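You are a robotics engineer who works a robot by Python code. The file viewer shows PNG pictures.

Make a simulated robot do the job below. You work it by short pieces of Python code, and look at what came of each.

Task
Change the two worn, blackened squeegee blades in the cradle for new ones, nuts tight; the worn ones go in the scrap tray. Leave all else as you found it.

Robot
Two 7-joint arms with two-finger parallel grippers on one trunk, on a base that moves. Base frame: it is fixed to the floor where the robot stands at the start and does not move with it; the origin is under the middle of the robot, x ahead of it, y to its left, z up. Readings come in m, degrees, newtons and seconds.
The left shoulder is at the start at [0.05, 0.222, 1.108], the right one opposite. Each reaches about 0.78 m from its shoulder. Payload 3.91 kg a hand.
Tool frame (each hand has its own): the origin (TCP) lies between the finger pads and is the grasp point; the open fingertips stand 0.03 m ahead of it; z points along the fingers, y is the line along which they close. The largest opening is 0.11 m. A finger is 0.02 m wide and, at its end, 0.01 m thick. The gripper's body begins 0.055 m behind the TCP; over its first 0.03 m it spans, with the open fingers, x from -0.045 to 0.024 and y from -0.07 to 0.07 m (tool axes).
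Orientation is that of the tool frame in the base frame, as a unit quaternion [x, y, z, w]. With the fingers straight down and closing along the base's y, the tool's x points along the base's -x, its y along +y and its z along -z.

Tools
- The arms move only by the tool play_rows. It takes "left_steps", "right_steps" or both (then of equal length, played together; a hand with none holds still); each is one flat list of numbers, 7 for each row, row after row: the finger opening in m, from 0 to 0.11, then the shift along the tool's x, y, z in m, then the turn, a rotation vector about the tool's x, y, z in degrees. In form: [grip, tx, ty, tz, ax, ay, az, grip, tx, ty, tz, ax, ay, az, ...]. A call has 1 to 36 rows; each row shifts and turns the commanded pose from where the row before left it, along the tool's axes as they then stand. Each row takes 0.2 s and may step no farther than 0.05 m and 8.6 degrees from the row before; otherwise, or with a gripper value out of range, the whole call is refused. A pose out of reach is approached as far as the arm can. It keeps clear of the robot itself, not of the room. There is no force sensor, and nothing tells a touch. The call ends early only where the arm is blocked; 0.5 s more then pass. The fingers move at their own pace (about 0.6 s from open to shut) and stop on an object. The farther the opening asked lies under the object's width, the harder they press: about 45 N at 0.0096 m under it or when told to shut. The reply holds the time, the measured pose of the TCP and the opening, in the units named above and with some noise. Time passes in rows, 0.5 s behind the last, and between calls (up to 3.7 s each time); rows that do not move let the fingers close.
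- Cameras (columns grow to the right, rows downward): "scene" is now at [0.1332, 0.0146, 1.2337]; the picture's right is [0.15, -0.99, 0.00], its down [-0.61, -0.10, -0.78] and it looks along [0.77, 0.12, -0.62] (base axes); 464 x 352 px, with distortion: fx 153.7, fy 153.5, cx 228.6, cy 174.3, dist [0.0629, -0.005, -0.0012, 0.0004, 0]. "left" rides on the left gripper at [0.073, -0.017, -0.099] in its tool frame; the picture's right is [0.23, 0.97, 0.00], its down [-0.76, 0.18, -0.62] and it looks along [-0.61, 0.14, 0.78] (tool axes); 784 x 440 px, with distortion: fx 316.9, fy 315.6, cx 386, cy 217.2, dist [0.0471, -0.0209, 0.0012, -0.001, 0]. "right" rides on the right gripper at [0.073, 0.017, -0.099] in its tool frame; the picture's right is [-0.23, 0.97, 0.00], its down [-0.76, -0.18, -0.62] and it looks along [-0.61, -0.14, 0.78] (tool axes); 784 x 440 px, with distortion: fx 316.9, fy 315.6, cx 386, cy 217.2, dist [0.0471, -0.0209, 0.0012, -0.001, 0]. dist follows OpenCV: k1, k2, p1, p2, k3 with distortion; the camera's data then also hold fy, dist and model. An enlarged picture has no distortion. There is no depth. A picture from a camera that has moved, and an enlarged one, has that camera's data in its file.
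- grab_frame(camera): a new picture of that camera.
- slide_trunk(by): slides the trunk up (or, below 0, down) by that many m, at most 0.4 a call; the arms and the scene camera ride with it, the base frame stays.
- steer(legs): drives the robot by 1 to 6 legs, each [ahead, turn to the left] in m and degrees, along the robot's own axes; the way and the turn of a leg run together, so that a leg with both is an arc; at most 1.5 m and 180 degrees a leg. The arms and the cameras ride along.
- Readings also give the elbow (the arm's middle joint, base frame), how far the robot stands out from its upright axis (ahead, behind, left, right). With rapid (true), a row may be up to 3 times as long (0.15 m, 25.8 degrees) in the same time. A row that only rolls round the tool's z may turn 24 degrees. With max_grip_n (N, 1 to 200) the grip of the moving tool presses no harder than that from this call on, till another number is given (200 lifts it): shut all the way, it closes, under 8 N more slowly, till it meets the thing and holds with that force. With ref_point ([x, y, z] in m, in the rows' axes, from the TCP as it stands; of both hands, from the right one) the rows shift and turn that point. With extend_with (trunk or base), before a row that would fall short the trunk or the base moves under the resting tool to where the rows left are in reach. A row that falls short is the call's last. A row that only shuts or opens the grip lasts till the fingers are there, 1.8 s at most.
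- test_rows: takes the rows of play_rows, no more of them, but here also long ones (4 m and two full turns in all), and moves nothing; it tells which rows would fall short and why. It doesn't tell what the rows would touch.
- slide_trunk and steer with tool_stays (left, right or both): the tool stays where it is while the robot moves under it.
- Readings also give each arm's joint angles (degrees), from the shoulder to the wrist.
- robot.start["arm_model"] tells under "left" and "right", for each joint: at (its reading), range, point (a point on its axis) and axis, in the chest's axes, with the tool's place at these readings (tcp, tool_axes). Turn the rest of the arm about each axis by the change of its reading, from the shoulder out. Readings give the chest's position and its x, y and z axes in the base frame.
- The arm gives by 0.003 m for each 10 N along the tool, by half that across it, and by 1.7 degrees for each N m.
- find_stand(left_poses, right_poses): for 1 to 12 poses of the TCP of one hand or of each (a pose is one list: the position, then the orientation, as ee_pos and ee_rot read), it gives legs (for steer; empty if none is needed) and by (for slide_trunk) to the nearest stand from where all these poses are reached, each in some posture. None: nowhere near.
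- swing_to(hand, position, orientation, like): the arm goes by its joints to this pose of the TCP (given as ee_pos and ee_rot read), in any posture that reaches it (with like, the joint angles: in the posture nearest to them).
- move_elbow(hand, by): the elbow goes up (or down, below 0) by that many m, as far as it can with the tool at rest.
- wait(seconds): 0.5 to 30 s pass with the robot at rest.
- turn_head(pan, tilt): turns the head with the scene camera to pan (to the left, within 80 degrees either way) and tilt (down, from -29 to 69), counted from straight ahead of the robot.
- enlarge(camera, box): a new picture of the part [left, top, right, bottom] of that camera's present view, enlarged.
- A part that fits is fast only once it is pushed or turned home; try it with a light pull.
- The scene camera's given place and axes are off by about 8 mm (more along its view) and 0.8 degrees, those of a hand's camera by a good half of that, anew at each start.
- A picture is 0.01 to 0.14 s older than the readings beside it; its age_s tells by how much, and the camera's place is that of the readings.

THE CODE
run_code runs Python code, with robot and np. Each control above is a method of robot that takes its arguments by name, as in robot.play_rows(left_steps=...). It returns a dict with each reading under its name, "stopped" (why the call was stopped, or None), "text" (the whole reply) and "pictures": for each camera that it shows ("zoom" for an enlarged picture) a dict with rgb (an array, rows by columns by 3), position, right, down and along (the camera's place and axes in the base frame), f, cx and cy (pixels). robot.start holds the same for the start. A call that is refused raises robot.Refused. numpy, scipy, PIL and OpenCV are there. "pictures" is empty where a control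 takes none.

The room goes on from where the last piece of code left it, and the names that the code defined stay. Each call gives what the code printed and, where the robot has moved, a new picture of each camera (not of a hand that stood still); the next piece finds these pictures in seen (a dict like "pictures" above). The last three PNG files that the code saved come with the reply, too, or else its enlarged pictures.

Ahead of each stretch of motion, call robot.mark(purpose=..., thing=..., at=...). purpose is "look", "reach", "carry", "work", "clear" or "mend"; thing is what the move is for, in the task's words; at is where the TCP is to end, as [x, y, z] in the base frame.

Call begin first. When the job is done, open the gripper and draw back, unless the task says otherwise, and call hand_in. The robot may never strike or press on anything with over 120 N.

Request:
begin()

```text
The code runs in /workdir/runs/start0.
time: 0.0
left_ee_pos: [0.4814, 0.2853, 1.0713]
left_ee_rot: [0.0, 1.0, 0.001, 0.0]
left_gripper_width: 0.1101
left_joint angles: [106.9, 48.8, -86.0, 83.8, -80.4, 107.7, -143.1]
left_elbow: [0.252, 0.431, 1.1717]
right_ee_pos: [0.3858, -0.119, 1.0442]
right_ee_rot: [0.001, 1.0, 0.0, 0.0]
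right_gripper_width: 0.1102
right_joint angles: [93.8, 34.7, -69.6, 108.9, -79.2, 110.1, -103.4]
right_elbow: [0.3041, -0.3751, 1.1331]
trunk travel left (down, up): [-0.35, 0.132]
robot x, y, heading: [-0.0, -0.0001, 0.1]
stands out: [0.53, 0.293, 0.496, 0.443]
chest position: [-0.0009, 0.0004, 1.1078]
chest axes: [[1.0, 0.0, 0.0], [0.0, 1.0, 0.0], [0.0, 0.0, 1.0]]
head pan, tilt: [8.9, 38.4]
at 0 s; pictures: scene, right, left
```

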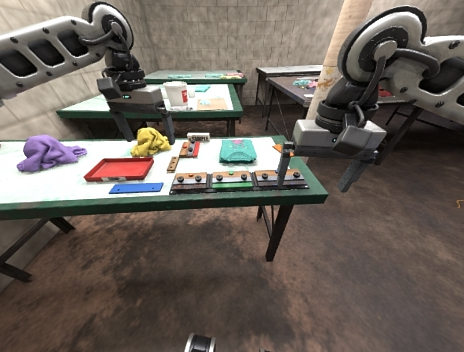

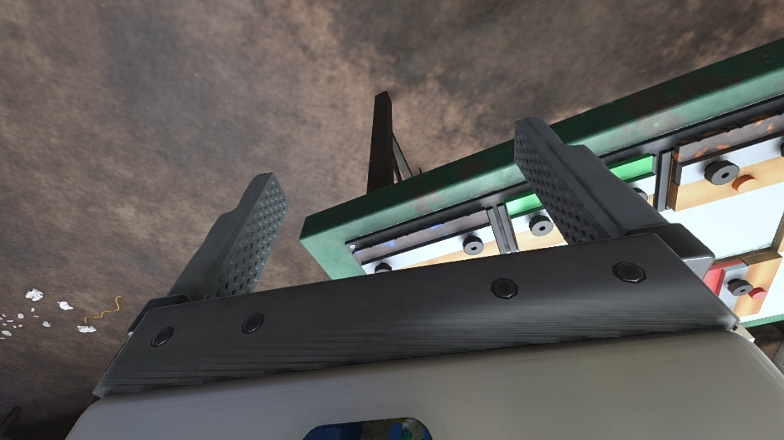

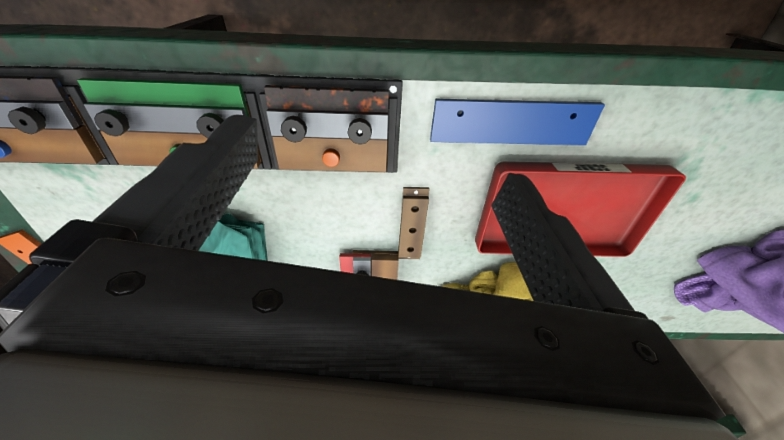

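```python
from PIL import Image
import cv2
def save(name,p): Image.fromarray(p['rgb']).save(name)
r=robot.enlarge(camera='scene',box=[160,125,320,205]); z1=r['pictures']['zoom']; save('a.png',z1); print(z1['rgb'].shape,{k:v for k,v in z1.items() if k!='rgb'})
r=robot.enlarge(camera='scene',box=[70,125,200,205]); z2=r['pictures']['zoom']; save('b.png',z2)
r=robot.enlarge(camera='left',box=[220,60,460,280]); z3=r['pictures']['zoom']; save('c.png',z3)
print(robot.start.keys())
print(robot.start['arm_model'])
```

```text
(354, 464, 3) {'position': array([0.1332, 0.0146, 1.2337]), 'right': array([ 0.1547, -0.988 ,  0.    ]), 'down': array([-0.6135, -0.0961, -0.7839]), 'along': array([ 0.7744,  0.1213, -0.6209]), 'f': 453.6, 'cx': 199.9, 'cy': 204.1, 'age_s': 0.026}
dict_keys(['stopped', 'text', 'time', 'left_ee_pos', 'left_ee_rot', 'left_gripper_width', 'left_joint angles', 'left_elbow', 'right_ee_pos', 'right_ee_rot', 'right_gripper_width', 'right_joint angles', 'right_elbow', 'trunk travel left (down, up)', 'robot x, y, heading', 'stands out', 'chest position', 'chest axes', 'head pan, tilt', 'pictures', 'arm_model'])
{'left': {'at': [106.95, 48.79, -86.02, 83.85, -80.44, 107.66, -143.06], 'range': [[-66.0, 170.0], [-23.0, 147.0], [-147.0, 147.0], [2.0, 144.0], [-164.0, 164.0], [-115.0, 115.0], [-172.0, 172.0]], 'point': [[0.05, 0.1578, 0.0], [0.05, 0.2222, 0.0], [0.1063, 0.2894, 0.0171], [0.2515, 0.433, 0.0629], [0.3327, 0.3966, 0.0941], [0.4818, 0.2844, 0.1537], [0.4819, 0.2845, 0.0987]], 'axis': [[0.0, -1.0, 0.0], [-0.2915, 0.0, 0.9566], [-0.6302, -0.7523, -0.192], [0.3408, -0.0458, -0.939], [-0.7612, 0.5728, -0.3041], [0.6007, 0.7995, 0.0022], [-0.002, -0.0013, 1.0]], 'slides': [False, False, False, False, False, False, False], 'tcp': [0.4821, 0.2847, -0.0363], 'tool_axes':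 [[-1.0, -0.0004, -0.002], [-0.0004, 1.0, 0.0013], [0.002, 0.0013, -1.0]]}, 'right': {'at': [93.77, 34.74, -69.61, 108.9, -79.23, 110.14, -103.35], 'range': [[-66.0, 170.0], [-23.0, 147.0], [-147.0, 147.0], [2.0, 144.0], [-164.0, 164.0], [-115.0, 115.0], [-172.0, 172.0]], 'point': [[0.05, -0.1578, 0.0], [0.05, -0.2222, 0.0], [0.1232, -0.2731, 0.0048], [0.3042, -0.3764, 0.0237], [0.343, -0.298, 0.059], [0.3855, -0.1192, 0.1265], [0.3855, -0.1192, 0.0715]], 'axis': [[0.0, -1.0, 0.0], [0.0658, 0.0, -0.9978], [0.8199, -0.5699, 0.054], [-0.2597, -0.2862, 0.9223], [0.217, 0.9133, 0.3446], [-0.9729, 0.231, 0.0003], [-0.0003, 0.0003, -1.0]], 'slides': [False, False, False, False, False, False, False], 'tcp': [0.3855, -0.1191, -0.0635], 'tool_axes': [[-1.0, 0.0001, 0.0003], [0.0001, 1.0, 0.0003], [-0.0003, 0.0003, -1.0]]}}
at 0 s; pictures: a.png, b.png, c.png
```

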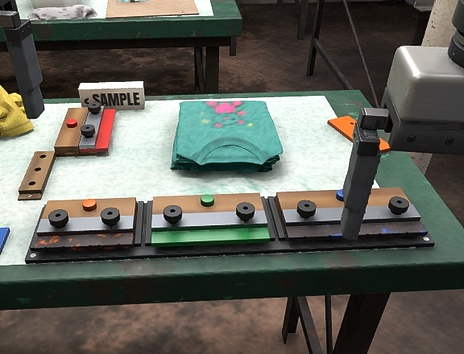

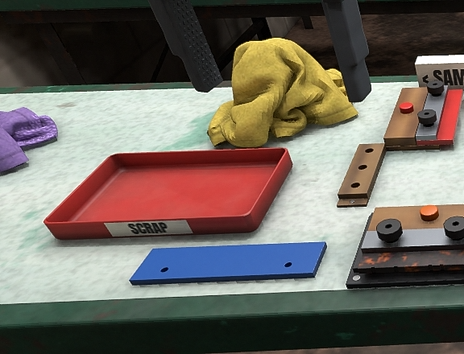

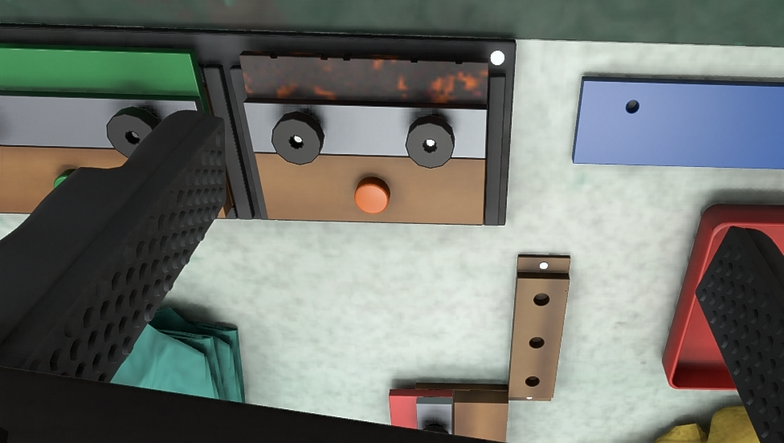

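```python
r=robot.enlarge(camera='scene',box=[164,155,234,205]); z1=r['pictures']['zoom']; save('a.png',z1)
r=robot.enlarge(camera='scene',box=[245,140,320,197]); z2=r['pictures']['zoom']; save('b.png',z2)
r=robot.enlarge(camera='scene',box=[160,122,230,175]); z3=r['pictures']['zoom']; save('c.png',z3)
```

```text
at 0 s; pictures: a.png, b.png, c.png
```

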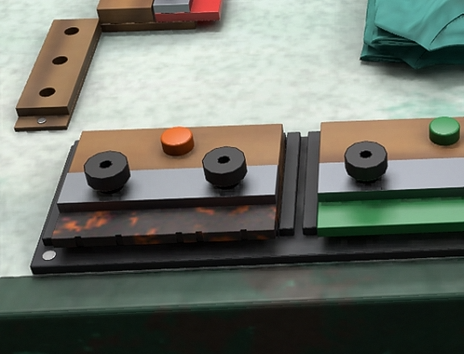

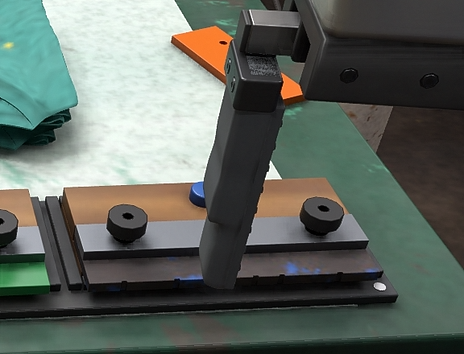

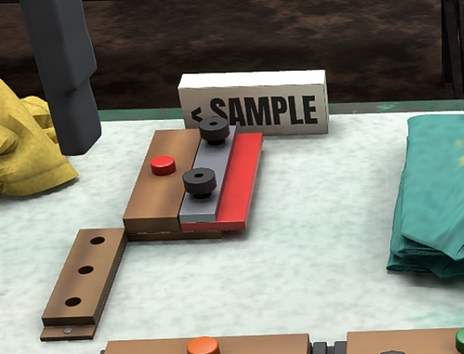

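```python
r=robot.enlarge(camera='left',box=[255,75,415,180]); z4=r['pictures']['zoom']; save('a.png',z4)
r=robot.enlarge(camera='left',box=[0,60,160,180]); z5=r['pictures']['zoom']; save('b.png',z5)
r=robot.enlarge(camera='right',box=[330,180,530,290]); z6=r['pictures']['zoom']; save('c.png',z6)
```

```text
at 0 s; pictures: a.png, b.png, c.png
```

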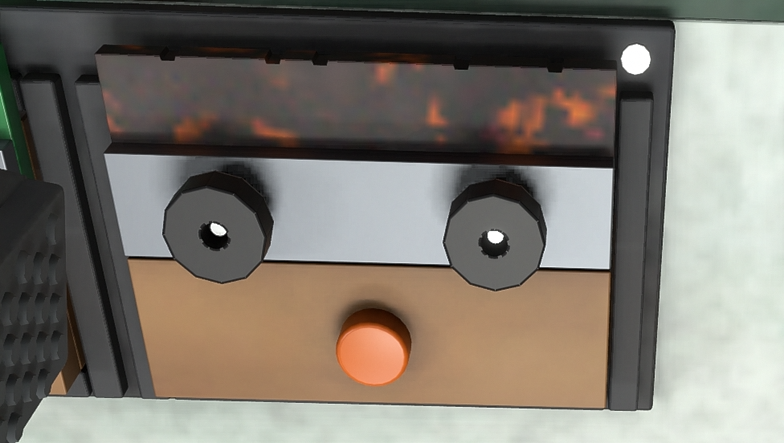

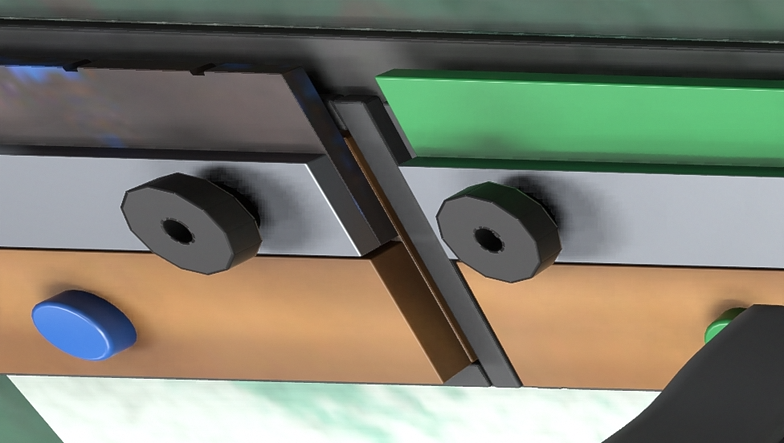

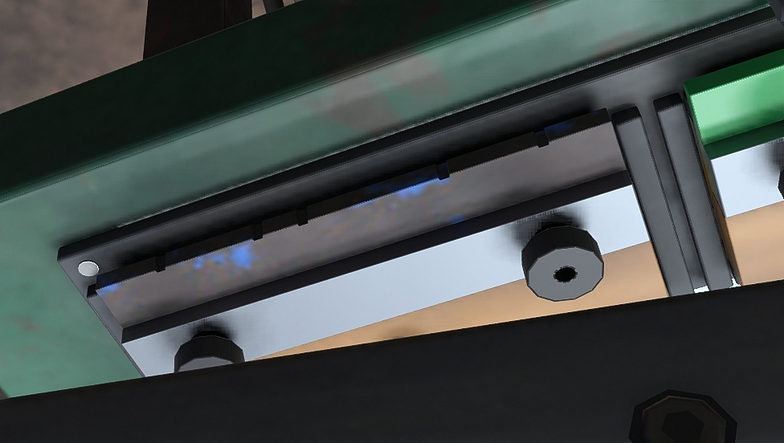

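```python
from scipy.spatial.transform import Rotation as Rot
S=robot.start['pictures']
for k in S: print(k,{a:b for a,b in S[k].items() if a!='rgb'})
def ray(p,u,v):
    if 'dist' in p and p['dist'] is not None:
        K=np.array([[p['f'],0,p['cx']],[0,p.get('fy',p['f']),p['cy']],[0,0,1.]])
        x,y=cv2.undistortPointsIter(np.array([[[u,v]]],float),K,np.array(p['dist'],float),None,None,(3,100,1e-9))[0,0]
    else:
        x,y=(u-p['cx'])/p['f'],(v-p['cy'])/p.get('fy',p['f'])
    d=np.array(p['right'])*x+np.array(p['down'])*y+np.array(p['along'])
    return np.array(p['position']),d/np.linalg.norm(d)
def proj(p,X):
    X=np.atleast_2d(np.array(X,float))-np.array(p['position'])
    c=np.stack([X@p['right'],X@p['down'],X@p['along']],1)
    K=np.array([[p['f'],0,p['cx']],[0,p.get('fy',p['f']),p['cy']],[0,0,1.]])
    d=np.array(p['dist'],float) if p.get('dist') is not None else np.zeros(5)
    return cv2.projectPoints(c,np.zeros(3),np.zeros(3),K,d)[0][:,0]
def onz(p,u,v,z):
    o,d=ray(p,u,v); return o+d*(z-o[2])/d[2]
def tri(*obs):
    A=np.zeros((3,3));b=np.zeros(3);R=[ray(*o) for o in obs]
    for o,d in R:
        M=np.eye(3)-np.outer(d,d);A+=M;b+=M@o
    X=np.linalg.solve(A,b)
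    return X,[round(float(np.linalg.norm(np.cross(X-o,d))),4) for o,d in R]
np.set_printoptions(precision=4,suppress=True,linewidth=150)
# z1: scene left squeegee, z4: left cam
print('nutA1',tri((z1,106,162),(z4,495,243)))
print('nutA2',tri((z1,224,158),(z4,214,235)))
print('knob',tri((z1,177,136),(z4,373,350)))
print('rivet',tri((z1,49,255),(z4,636,59)))
print('nutB1',tri((z2,127,215),(z5,178,230),(z6,565,274)))
print('nutB1',tri((z5,178,230),(z6,565,274)))
print('nutG1',tri((z1,366,152),(S['left'],208,125)))
print('rivet2',tri((z2,380,287),(z6,88,268)))
```

```text
scene {'position': array([0.1332, 0.0146, 1.2337]), 'right': array([ 0.1547, -0.988 ,  0.    ]), 'down': array([-0.6135, -0.0961, -0.7839]), 'along': array([ 0.7744,  0.1213, -0.6209]), 'f': 153.7, 'cx': 228.6, 'cy': 174.3, 'fy': 153.5, 'dist': array([ 0.0629, -0.005 , -0.0012,  0.0004,  0.    ]), 'model': 'radial', 'age_s': 0.026}
right {'position': array([ 0.3132, -0.1023,  1.1432]), 'right': array([0.2284, 0.9735, 0.0011]), 'down': array([ 0.7606, -0.1791,  0.6242]), 'along': array([ 0.6078, -0.1417, -0.7814]), 'f': 316.9, 'cx': 386.0, 'cy': 217.2, 'fy': 315.6, 'dist': array([ 0.0471, -0.0209,  0.0012, -0.001 ,  0.    ]), 'model': 'radial', 'age_s': 0.039}
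left {'position': array([0.4087, 0.2657, 1.1696]), 'right': array([-0.2289,  0.9734,  0.0019]), 'down': array([0.7609, 0.1777, 0.624 ]), 'along': array([ 0.6072,  0.1444, -0.7814]), 'f': 316.9, 'cx': 386.0, 'cy': 217.2, 'fy': 315.6, 'dist': array([ 0.0471, -0.0209,  0.0012, -0.001 ,  0.    ]), 'model': 'radial', 'age_s': 0.038}
nutA1 (array([0.5511, 0.2692, 0.8563]), [0.0031, 0.0031])
nutA2 (array([0.564 , 0.2023, 0.8574]), [0.0025, 0.0025])
knob (array([0.5934, 0.2432, 0.8455]), [0.0028, 0.0028])
rivet (array([0.5119, 0.2958, 0.8164]), [0.0033, 0.0033])
nutB1 (array([ 0.6153, -0.0551,  0.8569]), [0.0057, 0.0006, 0.0052])
nutB1 (array([ 0.6161, -0.0583,  0.8523]), [0.0013, 0.0013])
nutG1 (array([0.5756, 0.1214, 0.8622]), [0.0027, 0.0027])
rivet2 (array([ 0.5897, -0.2067,  0.8425]), [0.0059, 0.0059])
at 0 s; pictures: none, as the robot has not moved
```

```python
r=robot.enlarge(camera='scene',box=[80,145,170,200]); z7=r['pictures']['zoom']; save('a.png',z7)
r=robot.enlarge(camera='left',box=[420,80,700,270]); z8=r['pictures']['zoom']; save('b.png',z8)
r=robot.enlarge(camera='left',box=[320,175,470,285]); z9=r['pictures']['zoom']; save('c.png',z9)
```

```text
at 0 s; pictures: a.png, b.png, c.png
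```

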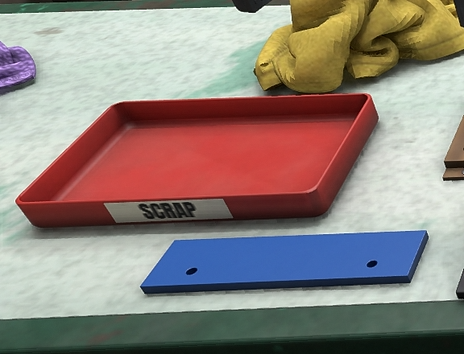

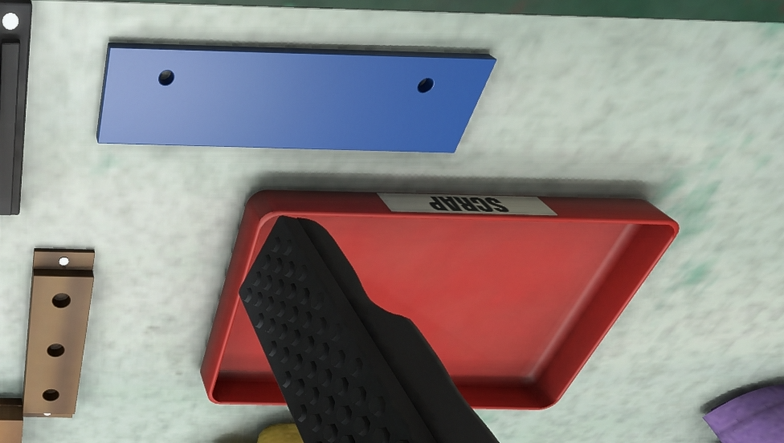

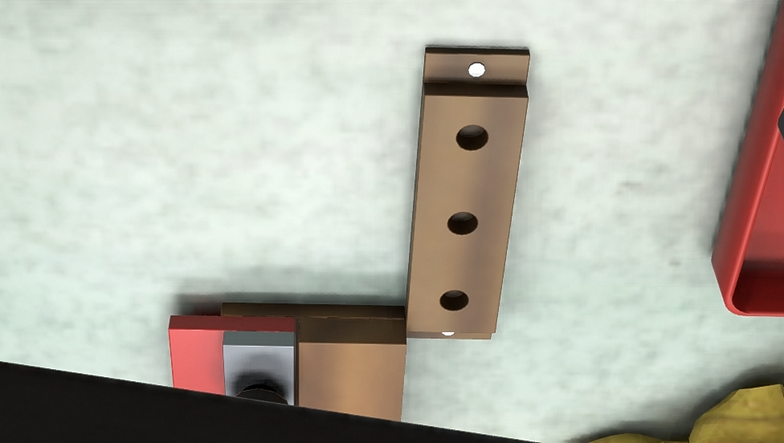

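```python
for n,o in dict(
 blue_h1=((z7,372,264),(z8,166,77)), blue_h2=((z7,192,271),(z8,426,85)),
 blue_nr=((z7,410,277),(z8,108,48)), blue_nl=((z7,141,288),(z8,496,59)), blue_fr=((z7,428,231),(z8,97,142)), blue_fl=((z7,174,240),(z8,455,152)),
 tray_nl=((z7,16,203),(z8,679,226)), tray_fl=((z7,115,102),(z8,553,407)), tray_fr=((z7,370,94),(z8,209,402)),
 blk1=((z3,73,301),(z9,472,137)), blk2=((z3,86,269),(z9,462,223)), blk3=((z3,97,240),(z9,454,300)), blkriv=((z3,68,330),(z9,476,69)),
 samp_c=((z3,247,221),(z9,169,331)), samp_w=((z3,124,218),(z9,406,342))
 ).items(): print(n,*tri(*o))
for u,v in [(171,36),(217,26),(223,42),(303,92),(285,104)]: print('orange',onz(z2,u,v,0.82))
for u,v in [(127,215),(322,211)]: print('B',onz(z2,u,v,0.856))
print(onz(S['scene'],326,196,0.81),onz(S['scene'],0,212,0.81),onz(S['scene'],284,136,0.81),onz(S['scene'],269,261,0.0))
```

```text
blue_h1 [0.5206 0.3756 0.8148] [0.0036, 0.0036]
blue_h2 [0.495  0.4989 0.8153] [0.0046, 0.0046]
blue_nr [0.5146 0.3442 0.8122] [0.0036, 0.0036]
blue_nl [0.4764 0.5251 0.8134] [0.0048, 0.0048]
blue_fr [0.5616 0.3543 0.8128] [0.0034, 0.0034]
blue_fl [0.5229 0.5346 0.8152] [0.0042, 0.0042]
tray_nl [0.5269 0.6602 0.8328] [0.0048, 0.0048]
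tray_fl [0.6561 0.6851 0.8366] [0.0039, 0.0039]
tray_fr [0.7087 0.478  0.83  ] [0.002, 0.002]
blk1 [0.6602 0.3647 0.8186] [0.0025, 0.0025]
blk2 [0.6988 0.3726 0.8186] [0.0023, 0.0023]
blk3 [0.7368 0.3808 0.8186] [0.0019, 0.0019]
blkriv [0.6375 0.3598 0.8111] [0.0027, 0.0027]
samp_c [0.7766 0.2768 0.8207] [0.0018, 0.0018]
samp_w [0.7552 0.3659 0.8275] [0.0025, 0.0025]
orange [ 0.9419 -0.1053  0.82  ]
orange [ 0.9682 -0.1485  0.82  ]
orange [ 0.9375 -0.1507  0.82  ]
orange [ 0.8594 -0.2072  0.82  ]
orange [ 0.8377 -0.1896  0.82  ]
B [ 0.624  -0.0525  0.856 ]
B [ 0.6473 -0.1753  0.856 ]
[ 0.5893 -0.2775  0.81  ] [0.3598 0.778  0.81  ] [ 1.1041 -0.1901  0.81  ] [ 0.6885 -0.2029  0.    ]
at 0 s; pictures: none, as the robot has not moved
```

```python
def zoom(cam,box,name=None,scale=1):
    p=robot.enlarge(camera=cam,box=[float(b) for b in box])['pictures']['zoom']
    if name:
        im=Image.fromarray(p['rgb'])
        if scale!=1: im=im.resize((int(im.width*scale),int(im.height*scale)),Image.BICUBIC)
        im.save(name)
    return p
def gam(p,name,g=0.6,scale=1):
    im=Image.fromarray((255*(p['rgb']/255.)**g).astype(np.uint8))
    if scale!=1: im=im.resize((int(im.width*scale),int(im.height*scale)),Image.BICUBIC)
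    im.save(name)
z10=zoom('left',[25,70,135,170]); gam(z10,'a.png',0.6,1.5)
z11=zoom('left',[330,235,420,285]); gam(z11,'b.png',0.7,1.5)
z12=zoom('right',[455,190,565,260]); gam(z12,'c.png',0.6,1.5)
print(onz(S['scene'],200,340,0.1))
```

```text
[0.2298 0.172  0.1   ]
at 0 s; pictures: a.png, b.png, c.png
```

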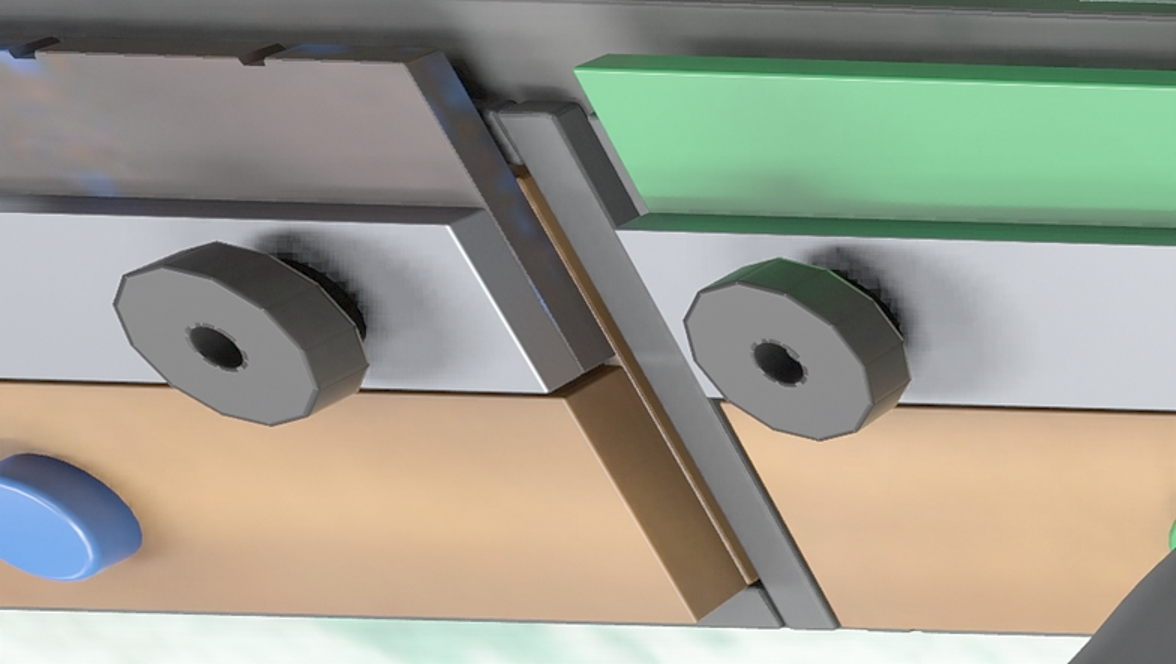

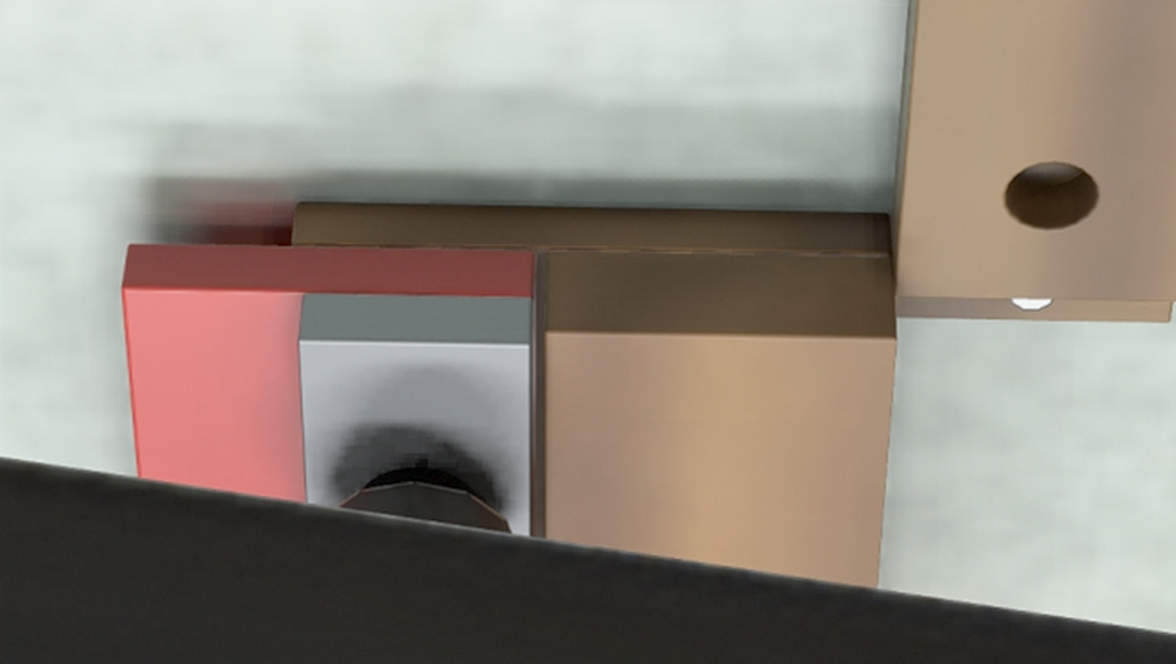

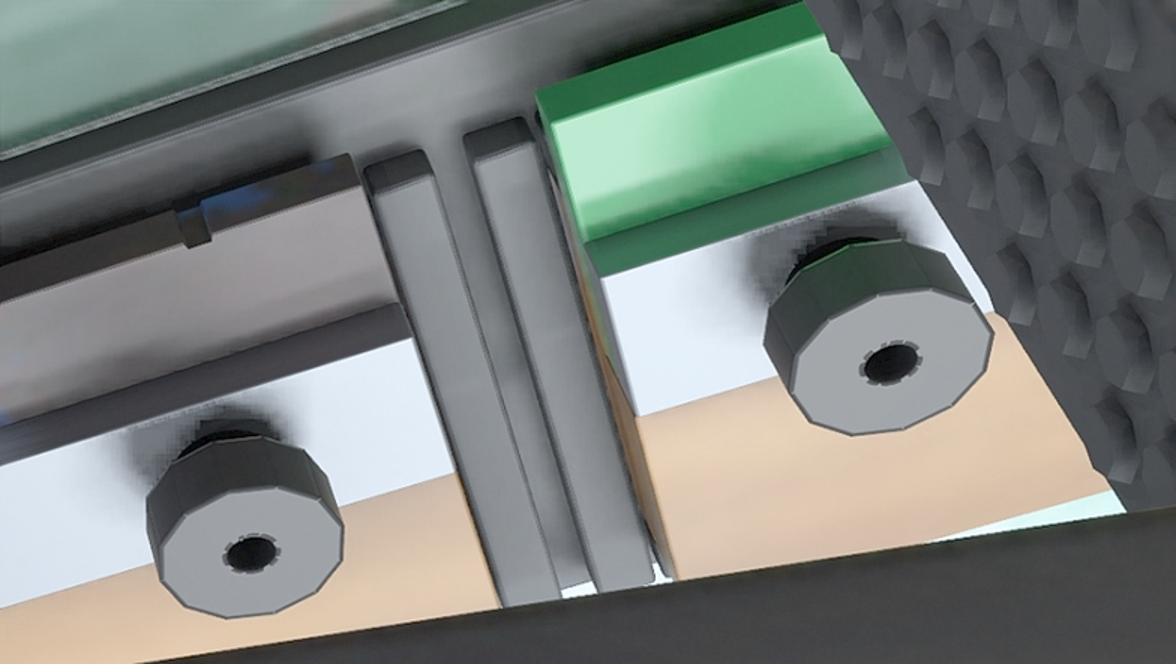

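```python
def onplane(p,u,v,X0,n):
    o,d=ray(p,u,v); return o+d*((np.array(X0)-o)@n)/(d@n)
a=onz(z11,123/1.5,289/1.5,0.823); b=onz(z11,532/1.5,296/1.5,0.823)
e=(b-a)/np.linalg.norm(b-a); n=np.array([e[1],-e[0],0]); print(a,b,e)
for nme,(u,v) in dict(red_tl=(123,289),red_bl=(130,245),red_tr=(532,296),red_br=(536,252),cl_tl=(300,340),cl_tr=(528,343),w_tl=(546,331),w_tr=(896,337),lw_bl=(299,203),lw_br=(889,214),lw_tl=(293,245)).items():
    X=onplane(z11,u/1.5,v/1.5,a,n); print(nme,round((X-a)@e*1000,1),round((X[2]-a[2])*1000,1))
# B left end
th=np.radians(11.3); U=np.array([np.cos(th),np.sin(th),0]); V=np.array([-np.sin(th),np.cos(th),0])
X,_=tri((z10,406/1.5,62/1.5),(z12,360/1.5,187/1.5)); print(X,_,X@U,X@V)
for nme,(u,v) in dict(bl_top=(406,62),bl_bot=(443,52),cl_tf=(449,224),cl_bf=(487,208),cl_tr=(548,393),cl_br=(583,372),bl_br=(614,357),w_tf=(566,397),w_tr=(697,622),w_br=(748,586),lw_f=(524,177)).items():
    Y=onplane(z10,u/1.5,v/1.5,X,V); print(nme,round((Y-X)@U*1000,1),round((Y[2]-X[2])*1000,1))
print(tri((z10,218/1.5,347/1.5),(z12,252/1.5,553/1.5)))
print(tri((z10,778/1.5,362/1.5),(z12,892/1.5,364/1.5)))
print('rail',tri((z10,553/1.5,112/1.5),(z12,533/1.5,143/1.5)))
print('clamp',tri((z10,449/1.5,224/1.5),(z12,411/1.5,337/1.5)))
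```

```text
[0.771  0.2774 0.823 ] [0.7611 0.3249 0.823 ] [-0.2032  0.9791  0.    ]
red_tl 0.0 0.0
red_bl 0.0 -7.3
red_tr 48.5 -0.0
red_br 48.7 -7.3
cl_tl 21.6 7.8
cl_tr 48.3 7.6
w_tl 50.4 5.7
w_tr 91.7 5.7
lw_bl 19.7 -15.0
lw_br 91.5 -14.8
lw_tl 19.5 -7.8
[ 0.5761 -0.0364  0.8278] [0.0007, 0.0007] 0.5578009719630045 -0.1485536407382512
bl_top 0.4 0.7
bl_bot 0.8 -6.1
cl_tf 22.1 8.8
cl_bf 22.2 1.3
cl_tr 49.5 9.0
cl_br 49.3 1.1
bl_br 49.5 -5.8
w_tf 51.3 6.4
w_tr 92.9 6.7
w_br 92.9 -6.6
lw_f 20.4 -7.8
(array([ 0.6162, -0.0581,  0.8524]), [0.0014, 0.0014])
(array([0.6002, 0.0235, 0.8523]), [0.0007, 0.0007])
rail (array([ 0.576 , -0.0146,  0.829 ]), [0.0031, 0.0031])
clamp (array([ 0.5974, -0.0323,  0.8354]), [0.001, 0.001])
at 0 s; pictures: none, as the robot has not moved
```

```python
def uvz(X): return np.array([X@U,X@V,X[2]])
s=1/1.5
for n,a,b in [('rail top Bside',(500,115),(368,192)),('rail top Gside',(553,112),(432,176)),('rail bot Gside',(580,103),(424,150)),('green top',(576,68),(553,122)),('green bot',(610,55),(536,91)),('notch',(241,64),(187,247))]:
    X,e=tri((z10,a[0]*s,a[1]*s),(z12,b[0]*s,b[1]*s)); print(n,uvz(X),e)
z13=zoom('left',[360,72,420,125]); gam(z13,'a.png',0.55,1.5)
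z14=zoom('scene',[164,178,194,200]); gam(z14,'b.png',0.55,2)
z15=zoom('right',[335,225,405,280]); gam(z15,'c.png',0.55,1.5)
```

```text
rail top Bside [ 0.568  -0.1475  0.818 ] [0.0012, 0.0012]
rail top Gside [ 0.5676 -0.1388  0.8187] [0.0006, 0.0006]
rail bot Gside [ 0.5677 -0.1385  0.8133] [0.0008, 0.0008]
green top [ 0.5578 -0.1233  0.8278] [0.0008, 0.0008]
green bot [ 0.5579 -0.1234  0.8206] [0.0008, 0.0008]
notch [ 0.5582 -0.1722  0.8286] [0.0013, 0.0013]
at 0 s; pictures: a.png, b.png, c.png
```

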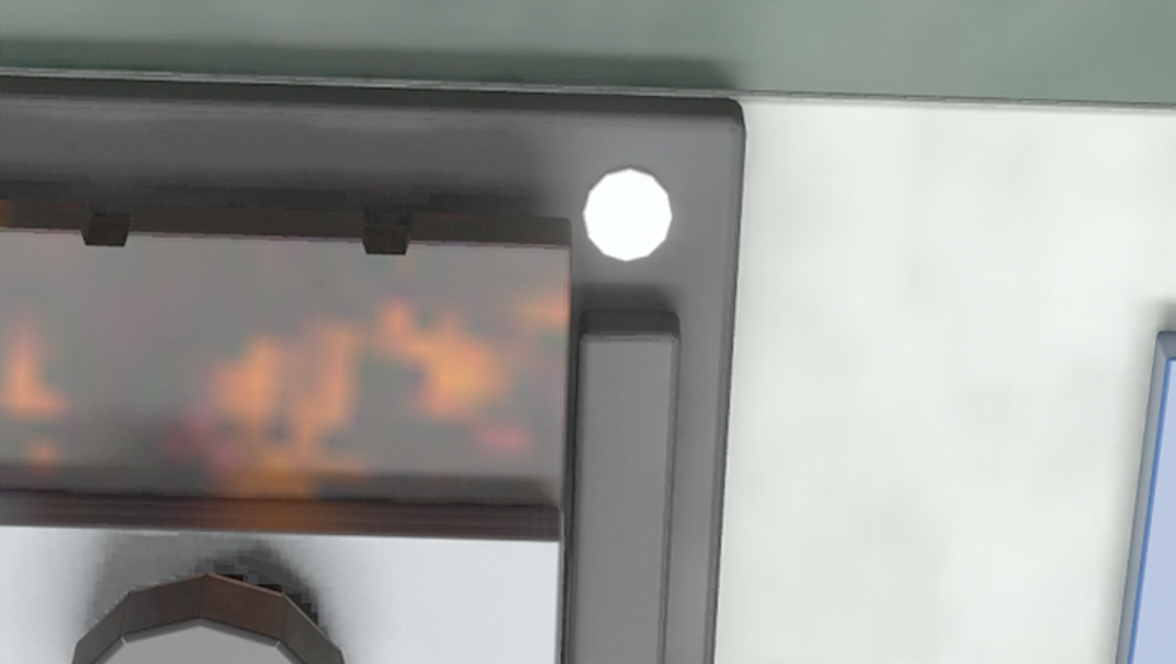

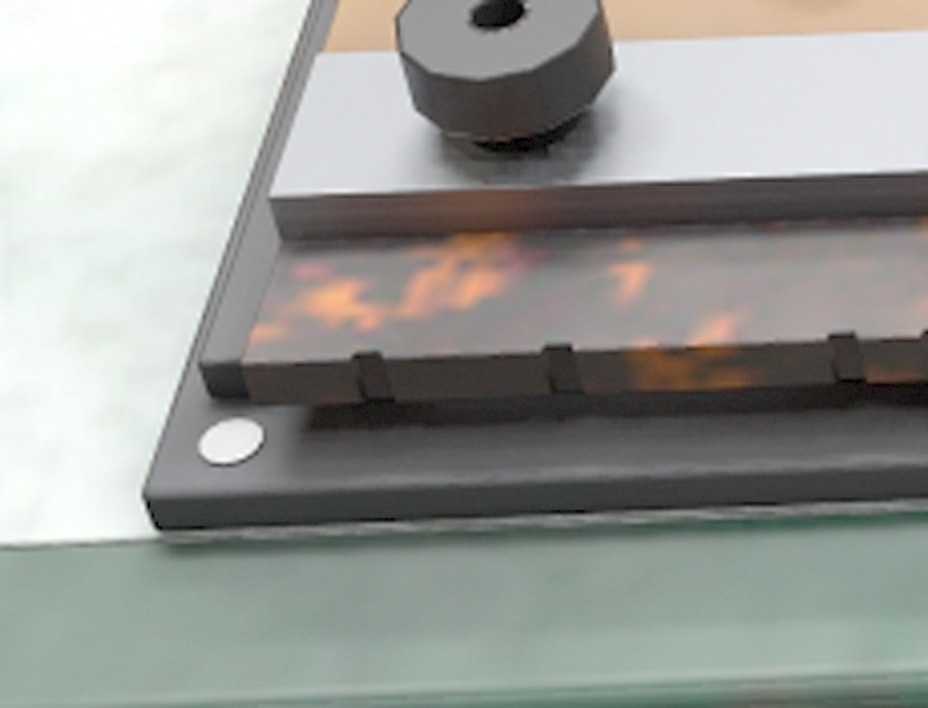

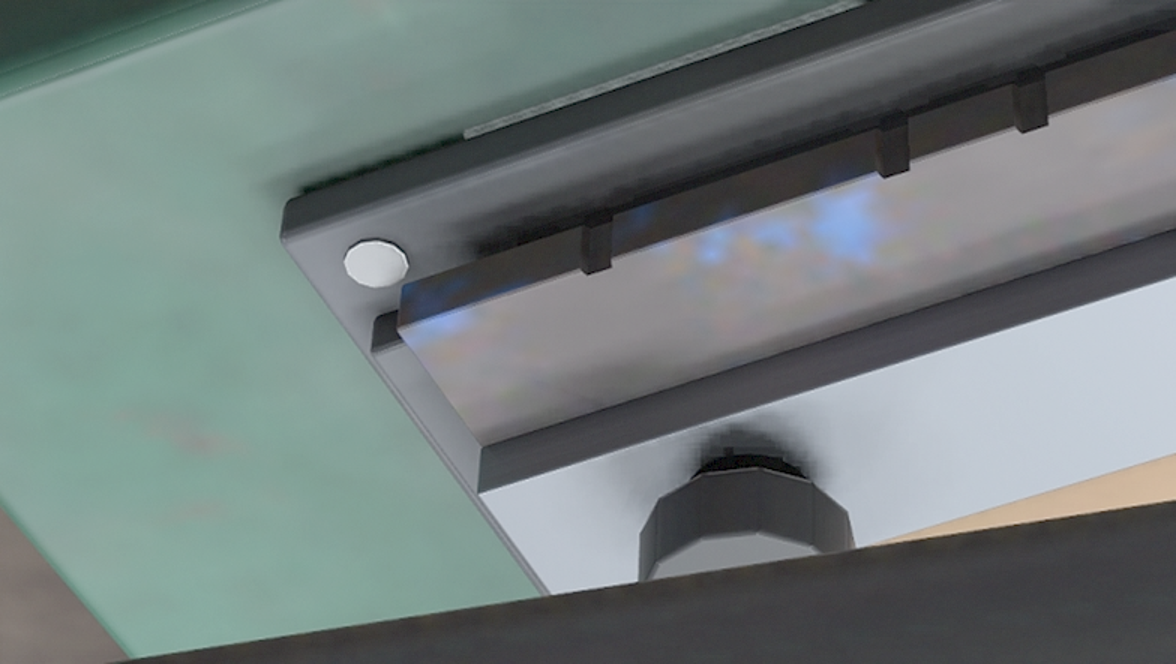

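```python
fr1=zoom('right',[200,160,320,260],'a.png',1.3); fr2=zoom('right',[490,105,630,205],'b.png',1.3)
P=[]
for i in range(8):
    r=robot.grab_frame(camera='right'); P.append(np.r_[r['pictures']['right']['position'],r['pictures']['right']['along']])
print(r.keys()); print(r['text']); print(np.array(P))
```

```text
dict_keys(['stopped', 'text', 'taken', 'pictures'])
taken
[[ 0.3132 -0.1023  1.1432  0.6078 -0.1417 -0.7814]
 [ 0.3132 -0.1023  1.1432  0.6078 -0.1417 -0.7814]
 [ 0.3132 -0.1023  1.1432  0.6078 -0.1417 -0.7814]
 [ 0.3132 -0.1023  1.1432  0.6078 -0.1417 -0.7814]
 [ 0.3132 -0.1023  1.1432  0.6078 -0.1417 -0.7814]
 [ 0.3132 -0.1023  1.1432  0.6078 -0.1417 -0.7814]
 [ 0.3132 -0.1023  1.1432  0.6078 -0.1417 -0.7814]
 [ 0.3132 -0.1023  1.1432  0.6078 -0.1417 -0.7814]]
at 0 s; pictures: a.png, b.png
```

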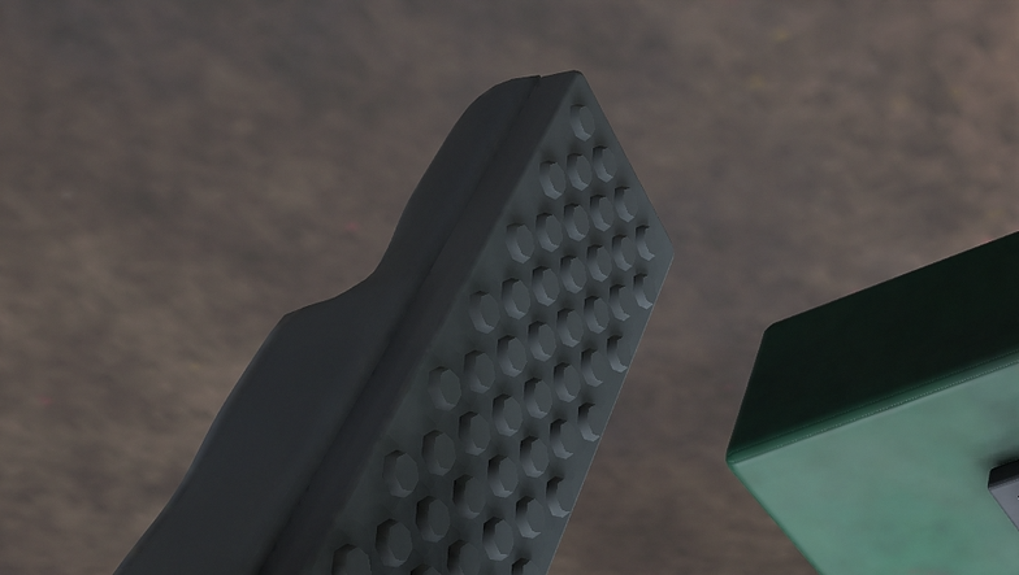

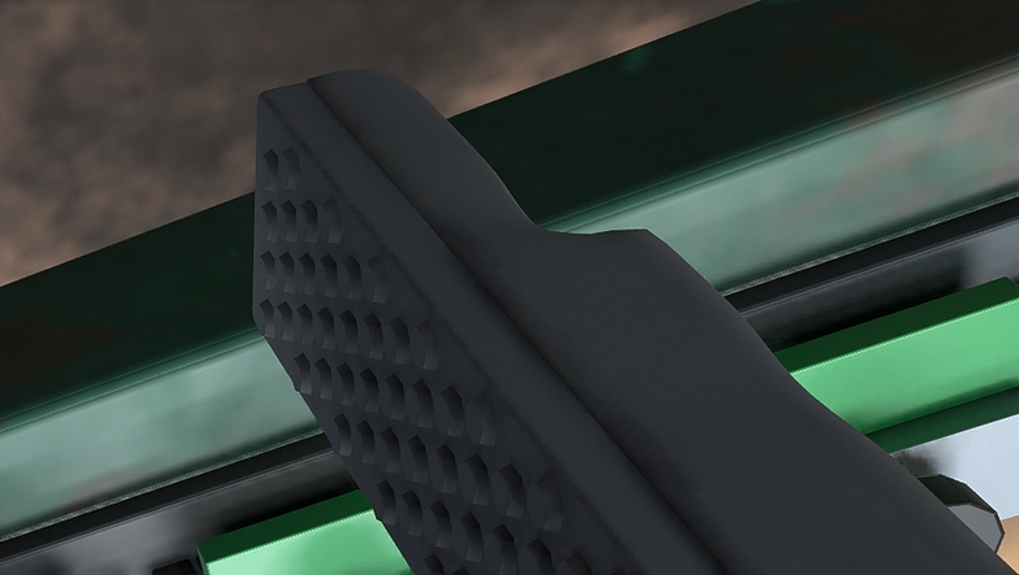

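```python
def pose(r,h): return np.array(r[h+'_ee_pos'],float),Rot.from_quat(r[h+'_ee_rot']).as_matrix()
st=robot.start
def totool(p,r,h):
    t,R=pose(r,h); q={k:v for k,v in p.items()}
    q['position']=R.T@(p['position']-t)
    for k in ('right','down','along'): q[k]=R.T@p[k]
    return q
for h in ('left','right'):
    q=totool(S[h],st,h); print(h,q['position'],q['right'],q['down'],q['along'])
for p,u,v,y in [(fr1,581,71,-.055),(fr1,674,255,-.055),(fr2,259,93,.055),(fr2,253,322,.055)]:
    print(onplane(totool(p,st,'right'),u/1.3,v/1.3,[0,y,0],np.array([0,1.,0])))
fl1=zoom('left',[150,100,290,200]); gam(fl1,'a.png',0.6,1.3); fl2=zoom('left',[470,160,590,260]); gam(fl2,'b.png',0.6,1.3)
print(repr(st['right_ee_pos']),repr(st['right_ee_rot']),S['right']['position'].tolist(),S['right']['right'].tolist())
```

```text
left [ 0.0727 -0.0194 -0.0983] [0.2289 0.9734 0.    ] [-0.7609  0.1789 -0.6236] [-0.6072  0.1428  0.7817]
right [ 0.0726  0.0166 -0.099 ] [-0.2265  0.974  -0.0011] [-0.761  -0.1776 -0.6242] [-0.6081 -0.1405  0.7814]
[ 0.0072 -0.055   0.0365]
[-0.0124 -0.055   0.036 ]
[0.0138 0.055  0.0223]
[-0.0043  0.055   0.0226]
[0.3858, -0.119, 1.0442] [0.001, 1.0, 0.0, 0.0] [0.3132, -0.1023, 1.1432] [0.2284, 0.9735, 0.0011]
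at 0 s; pictures: a.png, b.png
```

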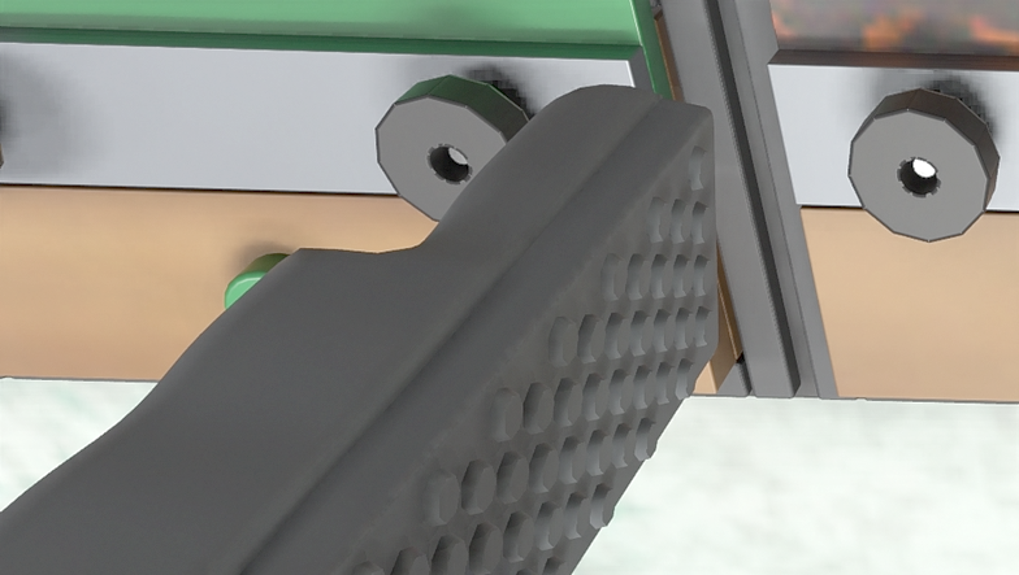

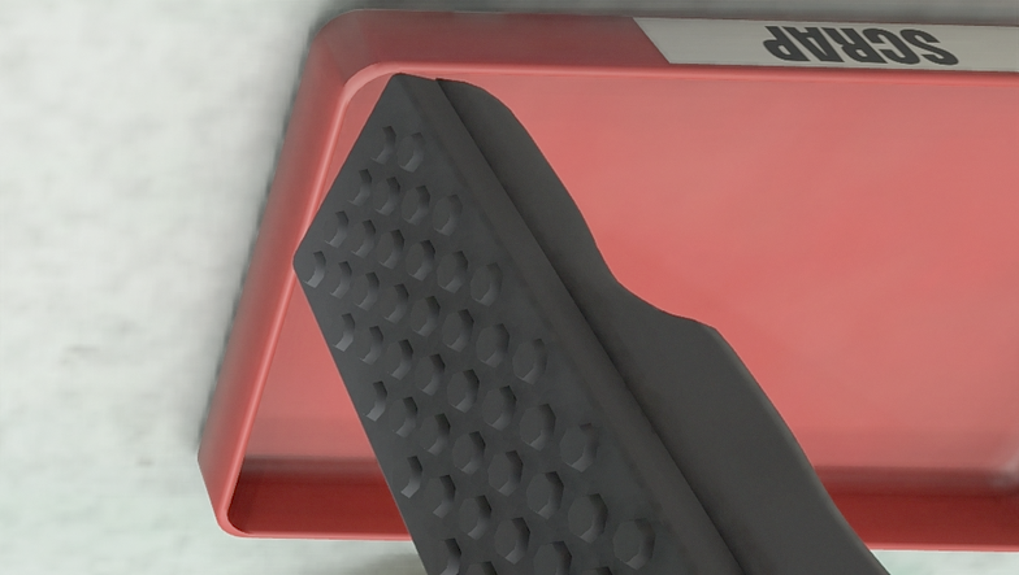

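```python
from scipy.optimize import least_squares
AM=st['arm_model']
def fk(h,q):
    m=AM[h]; R=np.eye(3); t=np.zeros(3); pts=[]
    for i in range(7):
        a=np.array(m['axis'][i]); a/=np.linalg.norm(a); p=np.array(m['point'][i])
        pts.append(R@p+t)
        Ri=Rot.from_rotvec(a*np.radians(q[i]-m['at'][i])).as_matrix()
        t=t+R@(p-Ri@p); R=R@Ri
    return R@np.array(m['tcp'])+t, R@np.array(m['tool_axes']).T, np.array(pts)
def ik(h,p,R,q0,w=1e-4):
    lo,hi=np.array(AM[h]['range']).T
    def f(q):
        t,Rq,_=fk(h,q); return np.r_[t-p,0.2*Rot.from_matrix(R.T@Rq).as_rotvec(),w*np.radians(q-q0)*np.array([1,1,1,1,1,1,0])]
    s=least_squares(f,np.clip(q0,lo+1,hi-1),bounds=(lo,hi)); return s.x,np.linalg.norm(s.fun[:6])
def Rdown(psi,tilt=0.,th0=None):
    # psi: direction of tool x (camera side), degrees from table's +u; tilt: hand leans toward its camera side
    a=np.radians(psi)+(th if th0 is None else th0); x=np.array([np.cos(a),np.sin(a),0]); z=np.array([0,0,-1.]); y=np.cross(z,x)
    return np.stack([x,y,z],1)@Rot.from_rotvec([0,-np.radians(tilt),0]).as_matrix()
print(Rdown(90,15,0))
u0,v0=0.25,-0.025
for h,n,u,v,z,psi,tl in [('left','A1',.593,.156,.87,180,0),('left','A2',.593,.088,.87,180,0),('right','B1',.593,-.178,.87,180,0),('right','B2',.593,-.304,.87,180,0),
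   ('right','orange',.85,-.333,.84,200,0),('right','toA',.583,.122,.86,90,0),('left','blue',.595,.33,.84,90,0),('left','toB',.583,-.24,.86,270,0),('left','tray',.70,.437,.85,90,0),
   ('left','pinA',.583,.20,.85,90,15),('right','pinA',.583,.045,.85,270,15),('left','pinB',.583,-.135,.85,90,15),('right','pinB',.583,-.345,.85,270,15),('left','stackB',.70,-.02,.84,90,15)]:
    best=None
    for q7 in (-120,0,120):
        q0=np.array(AM[h]['at']); q0[6]=q7
        q,e=ik(h,np.array([u-u0,v-v0,z-1.108]),Rdown(psi,tl,0),q0)
        if best is None or e<best[1]-1e-5: best=(q,e)
    print(h,n,best[0].round(0),round(best[1],4),fk(h,best[0])[2][3].round(2))
```

```text
[[ 0.      1.     -0.    ]
 [ 0.9659 -0.     -0.2588]
 [-0.2588  0.     -0.9659]]
left A1 [  86.   53.  -96.  126.  -97.   84. -107.] 0.0 [ 0.24  0.45 -0.02]
left A2 [ 85.  39. -95. 123. -97.  85. -96.] 0.0 [ 0.29  0.4  -0.02]
right B1 [  74.   48.  -82.  125. -101.   93. -103.] 0.0 [ 0.26 -0.43 -0.06]
right B2 [  74.   72.  -82.  126.  -99.   87. -126.] 0.0 [ 0.16 -0.5  -0.03]
right orange [  78.   29.  -80.   41. -100.   85.  172.] 0.0 [ 0.32 -0.35 -0.05]
right toA [  79.  -12.  -90.   82. -101.   90.    4.] 0.0 [ 0.33 -0.14 -0.06]
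left blue [  87.   81. -102.  119.  -98.   76.  129.] 0.0 [ 0.11  0.51 -0.01]
left toB [  78.  -23.  -90.   67. -102.   88.   -0.] 0.0106 [ 0.31  0.09 -0.05]
left tray [ 86.  70. -97.  81. -90.  79. 101.] 0.0 [ 0.17  0.5  -0.01]
left pinA [  85.   72. -101.  127.  -92.   66.  144.] 0.0 [ 0.16  0.5  -0.01]
right pinA [  96.    9. -110.  107.  -92.   55. -172.] 0.0 [ 0.35 -0.25  0.03]
left pinB [  90.    3. -104.  100.  -94.   61. -172.] 0.0 [ 0.35  0.22 -0.  ]
right pinB [ 72.  85. -87. 120. -86.  70. 122.] 0.0 [ 0.09 -0.52 -0.01]
left stackB [ 79.  22. -91.  90. -95.  71. 158.] 0.0 [ 0.33  0.31 -0.06]
at 0 s; pictures: none, as the robot has not moved
```

```python
print('leg',uvz(tri((S['scene'],269,261),(S['right'],383,93))[0]))
def endpose(legs):
    x=y=h=0
    for d,a in legs:
        a=np.radians(a); c=d*np.sinc(a/2/np.pi); x+=c*np.cos(h+a/2); y+=c*np.sin(h+a/2); h+=a
    return np.array([x,y,h])
goal=0.25*U-0.058*V
s_=least_squares(lambda p:endpose([(p[0],p[1]),(p[0],p[2])])-[goal[0],goal[1],th],[.13,-10,20]).x
legs=[[round(s_[0],4),round(s_[1],2)],[round(s_[0],4),round(s_[2],2)]]; print(legs)
robot.mark(purpose='reach',thing='nuts of the worn squeegees',at=[0.551,0.269,0.87])
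r=robot.steer(legs=legs); print(r['text']); last=r
```

```text
leg [ 0.5585 -0.2894  0.1814]
[[np.float64(0.1289), np.float64(-9.16)], [np.float64(0.1289), np.float64(20.46)]]
time: 2.6
left_ee_pos: [0.6762, 0.3617, 1.0712]
left_ee_rot: [-0.095, 0.996, 0.0, 0.0]
left_gripper_width: 0.1101
left_joint angles: [106.9, 48.8, -85.9, 83.9, -80.5, 107.7, -143.0]
left_elbow: [0.4231, 0.466, 1.1715]
right_ee_pos: [0.6565, -0.0523, 1.0435]
right_ee_rot: [-0.094, 0.996, -0.001, 0.0]
right_gripper_width: 0.1102
right_joint angles: [93.8, 34.8, -69.6, 109.0, -79.2, 110.2, -103.3]
right_elbow: [0.6262, -0.3207, 1.1317]
trunk travel left (down, up): [-0.35, 0.132]
robot x, y, heading: [0.2547, -0.0116, 11.0]
stands out: [0.53, 0.293, 0.497, 0.443]
chest position: [0.2569, -0.0079, 1.1075]
chest axes: [[0.9822, 0.1879, -0.0002], [-0.1879, 0.9822, -0.0003], [0.0002, 0.0004, 1.0]]
head pan, tilt: [8.9, 38.4]
at 3 s; pictures: scene, right, left
```

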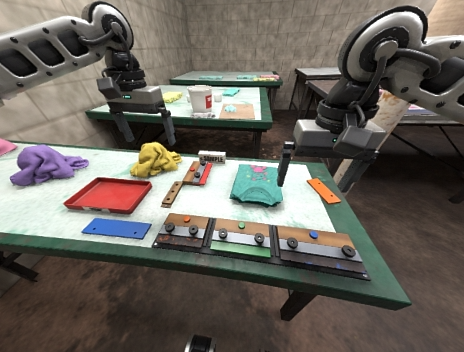

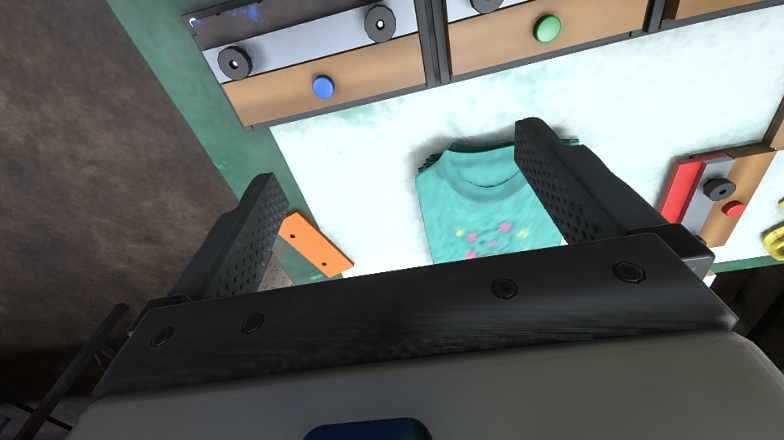

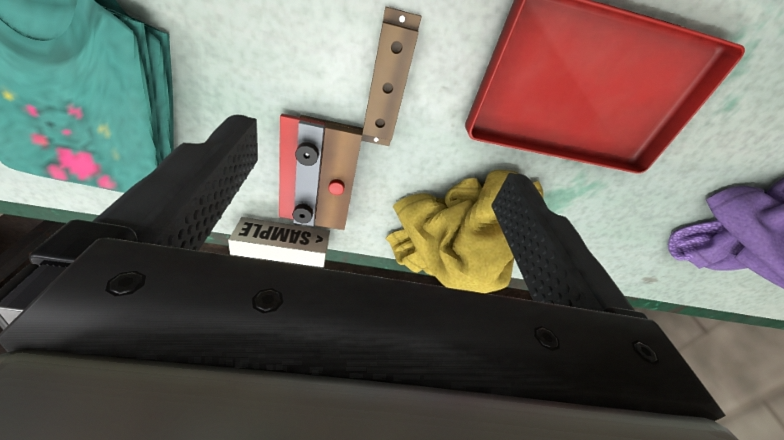

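```python
for h in ('left','right'):
    q=totool(seen[h],last,h); print(h,q['position'],q['right'],q['down'],q['along'])
S1=dict(seen); r1=last
y1=zoom('right',[175,0,315,135],'a.png',1.3); y2=zoom('right',[330,0,570,100],'b.png',1.3); y3=zoom('right',[260,200,380,285],'c.png',1.3)
y4=zoom('left',[260,0,480,235]); y5=zoom('scene',[270,215,380,290]); y6=zoom('scene',[145,200,225,260]); y7=zoom('scene',[295,170,355,212]); y8=zoom('scene',[55,170,160,245]); y9=zoom('left',[450,0,760,180])
```

```text
left [ 0.0725 -0.0183 -0.0983] [ 0.2272  0.9738 -0.0005] [-0.7597  0.1769 -0.6258] [-0.6093  0.1426  0.7799]
right [ 0.0732  0.0155 -0.1002] [-0.2262  0.9741 -0.0022] [-0.7624 -0.1784 -0.622 ] [-0.6062 -0.139   0.783 ]
at 3 s; pictures: a.png, b.png, c.png
```

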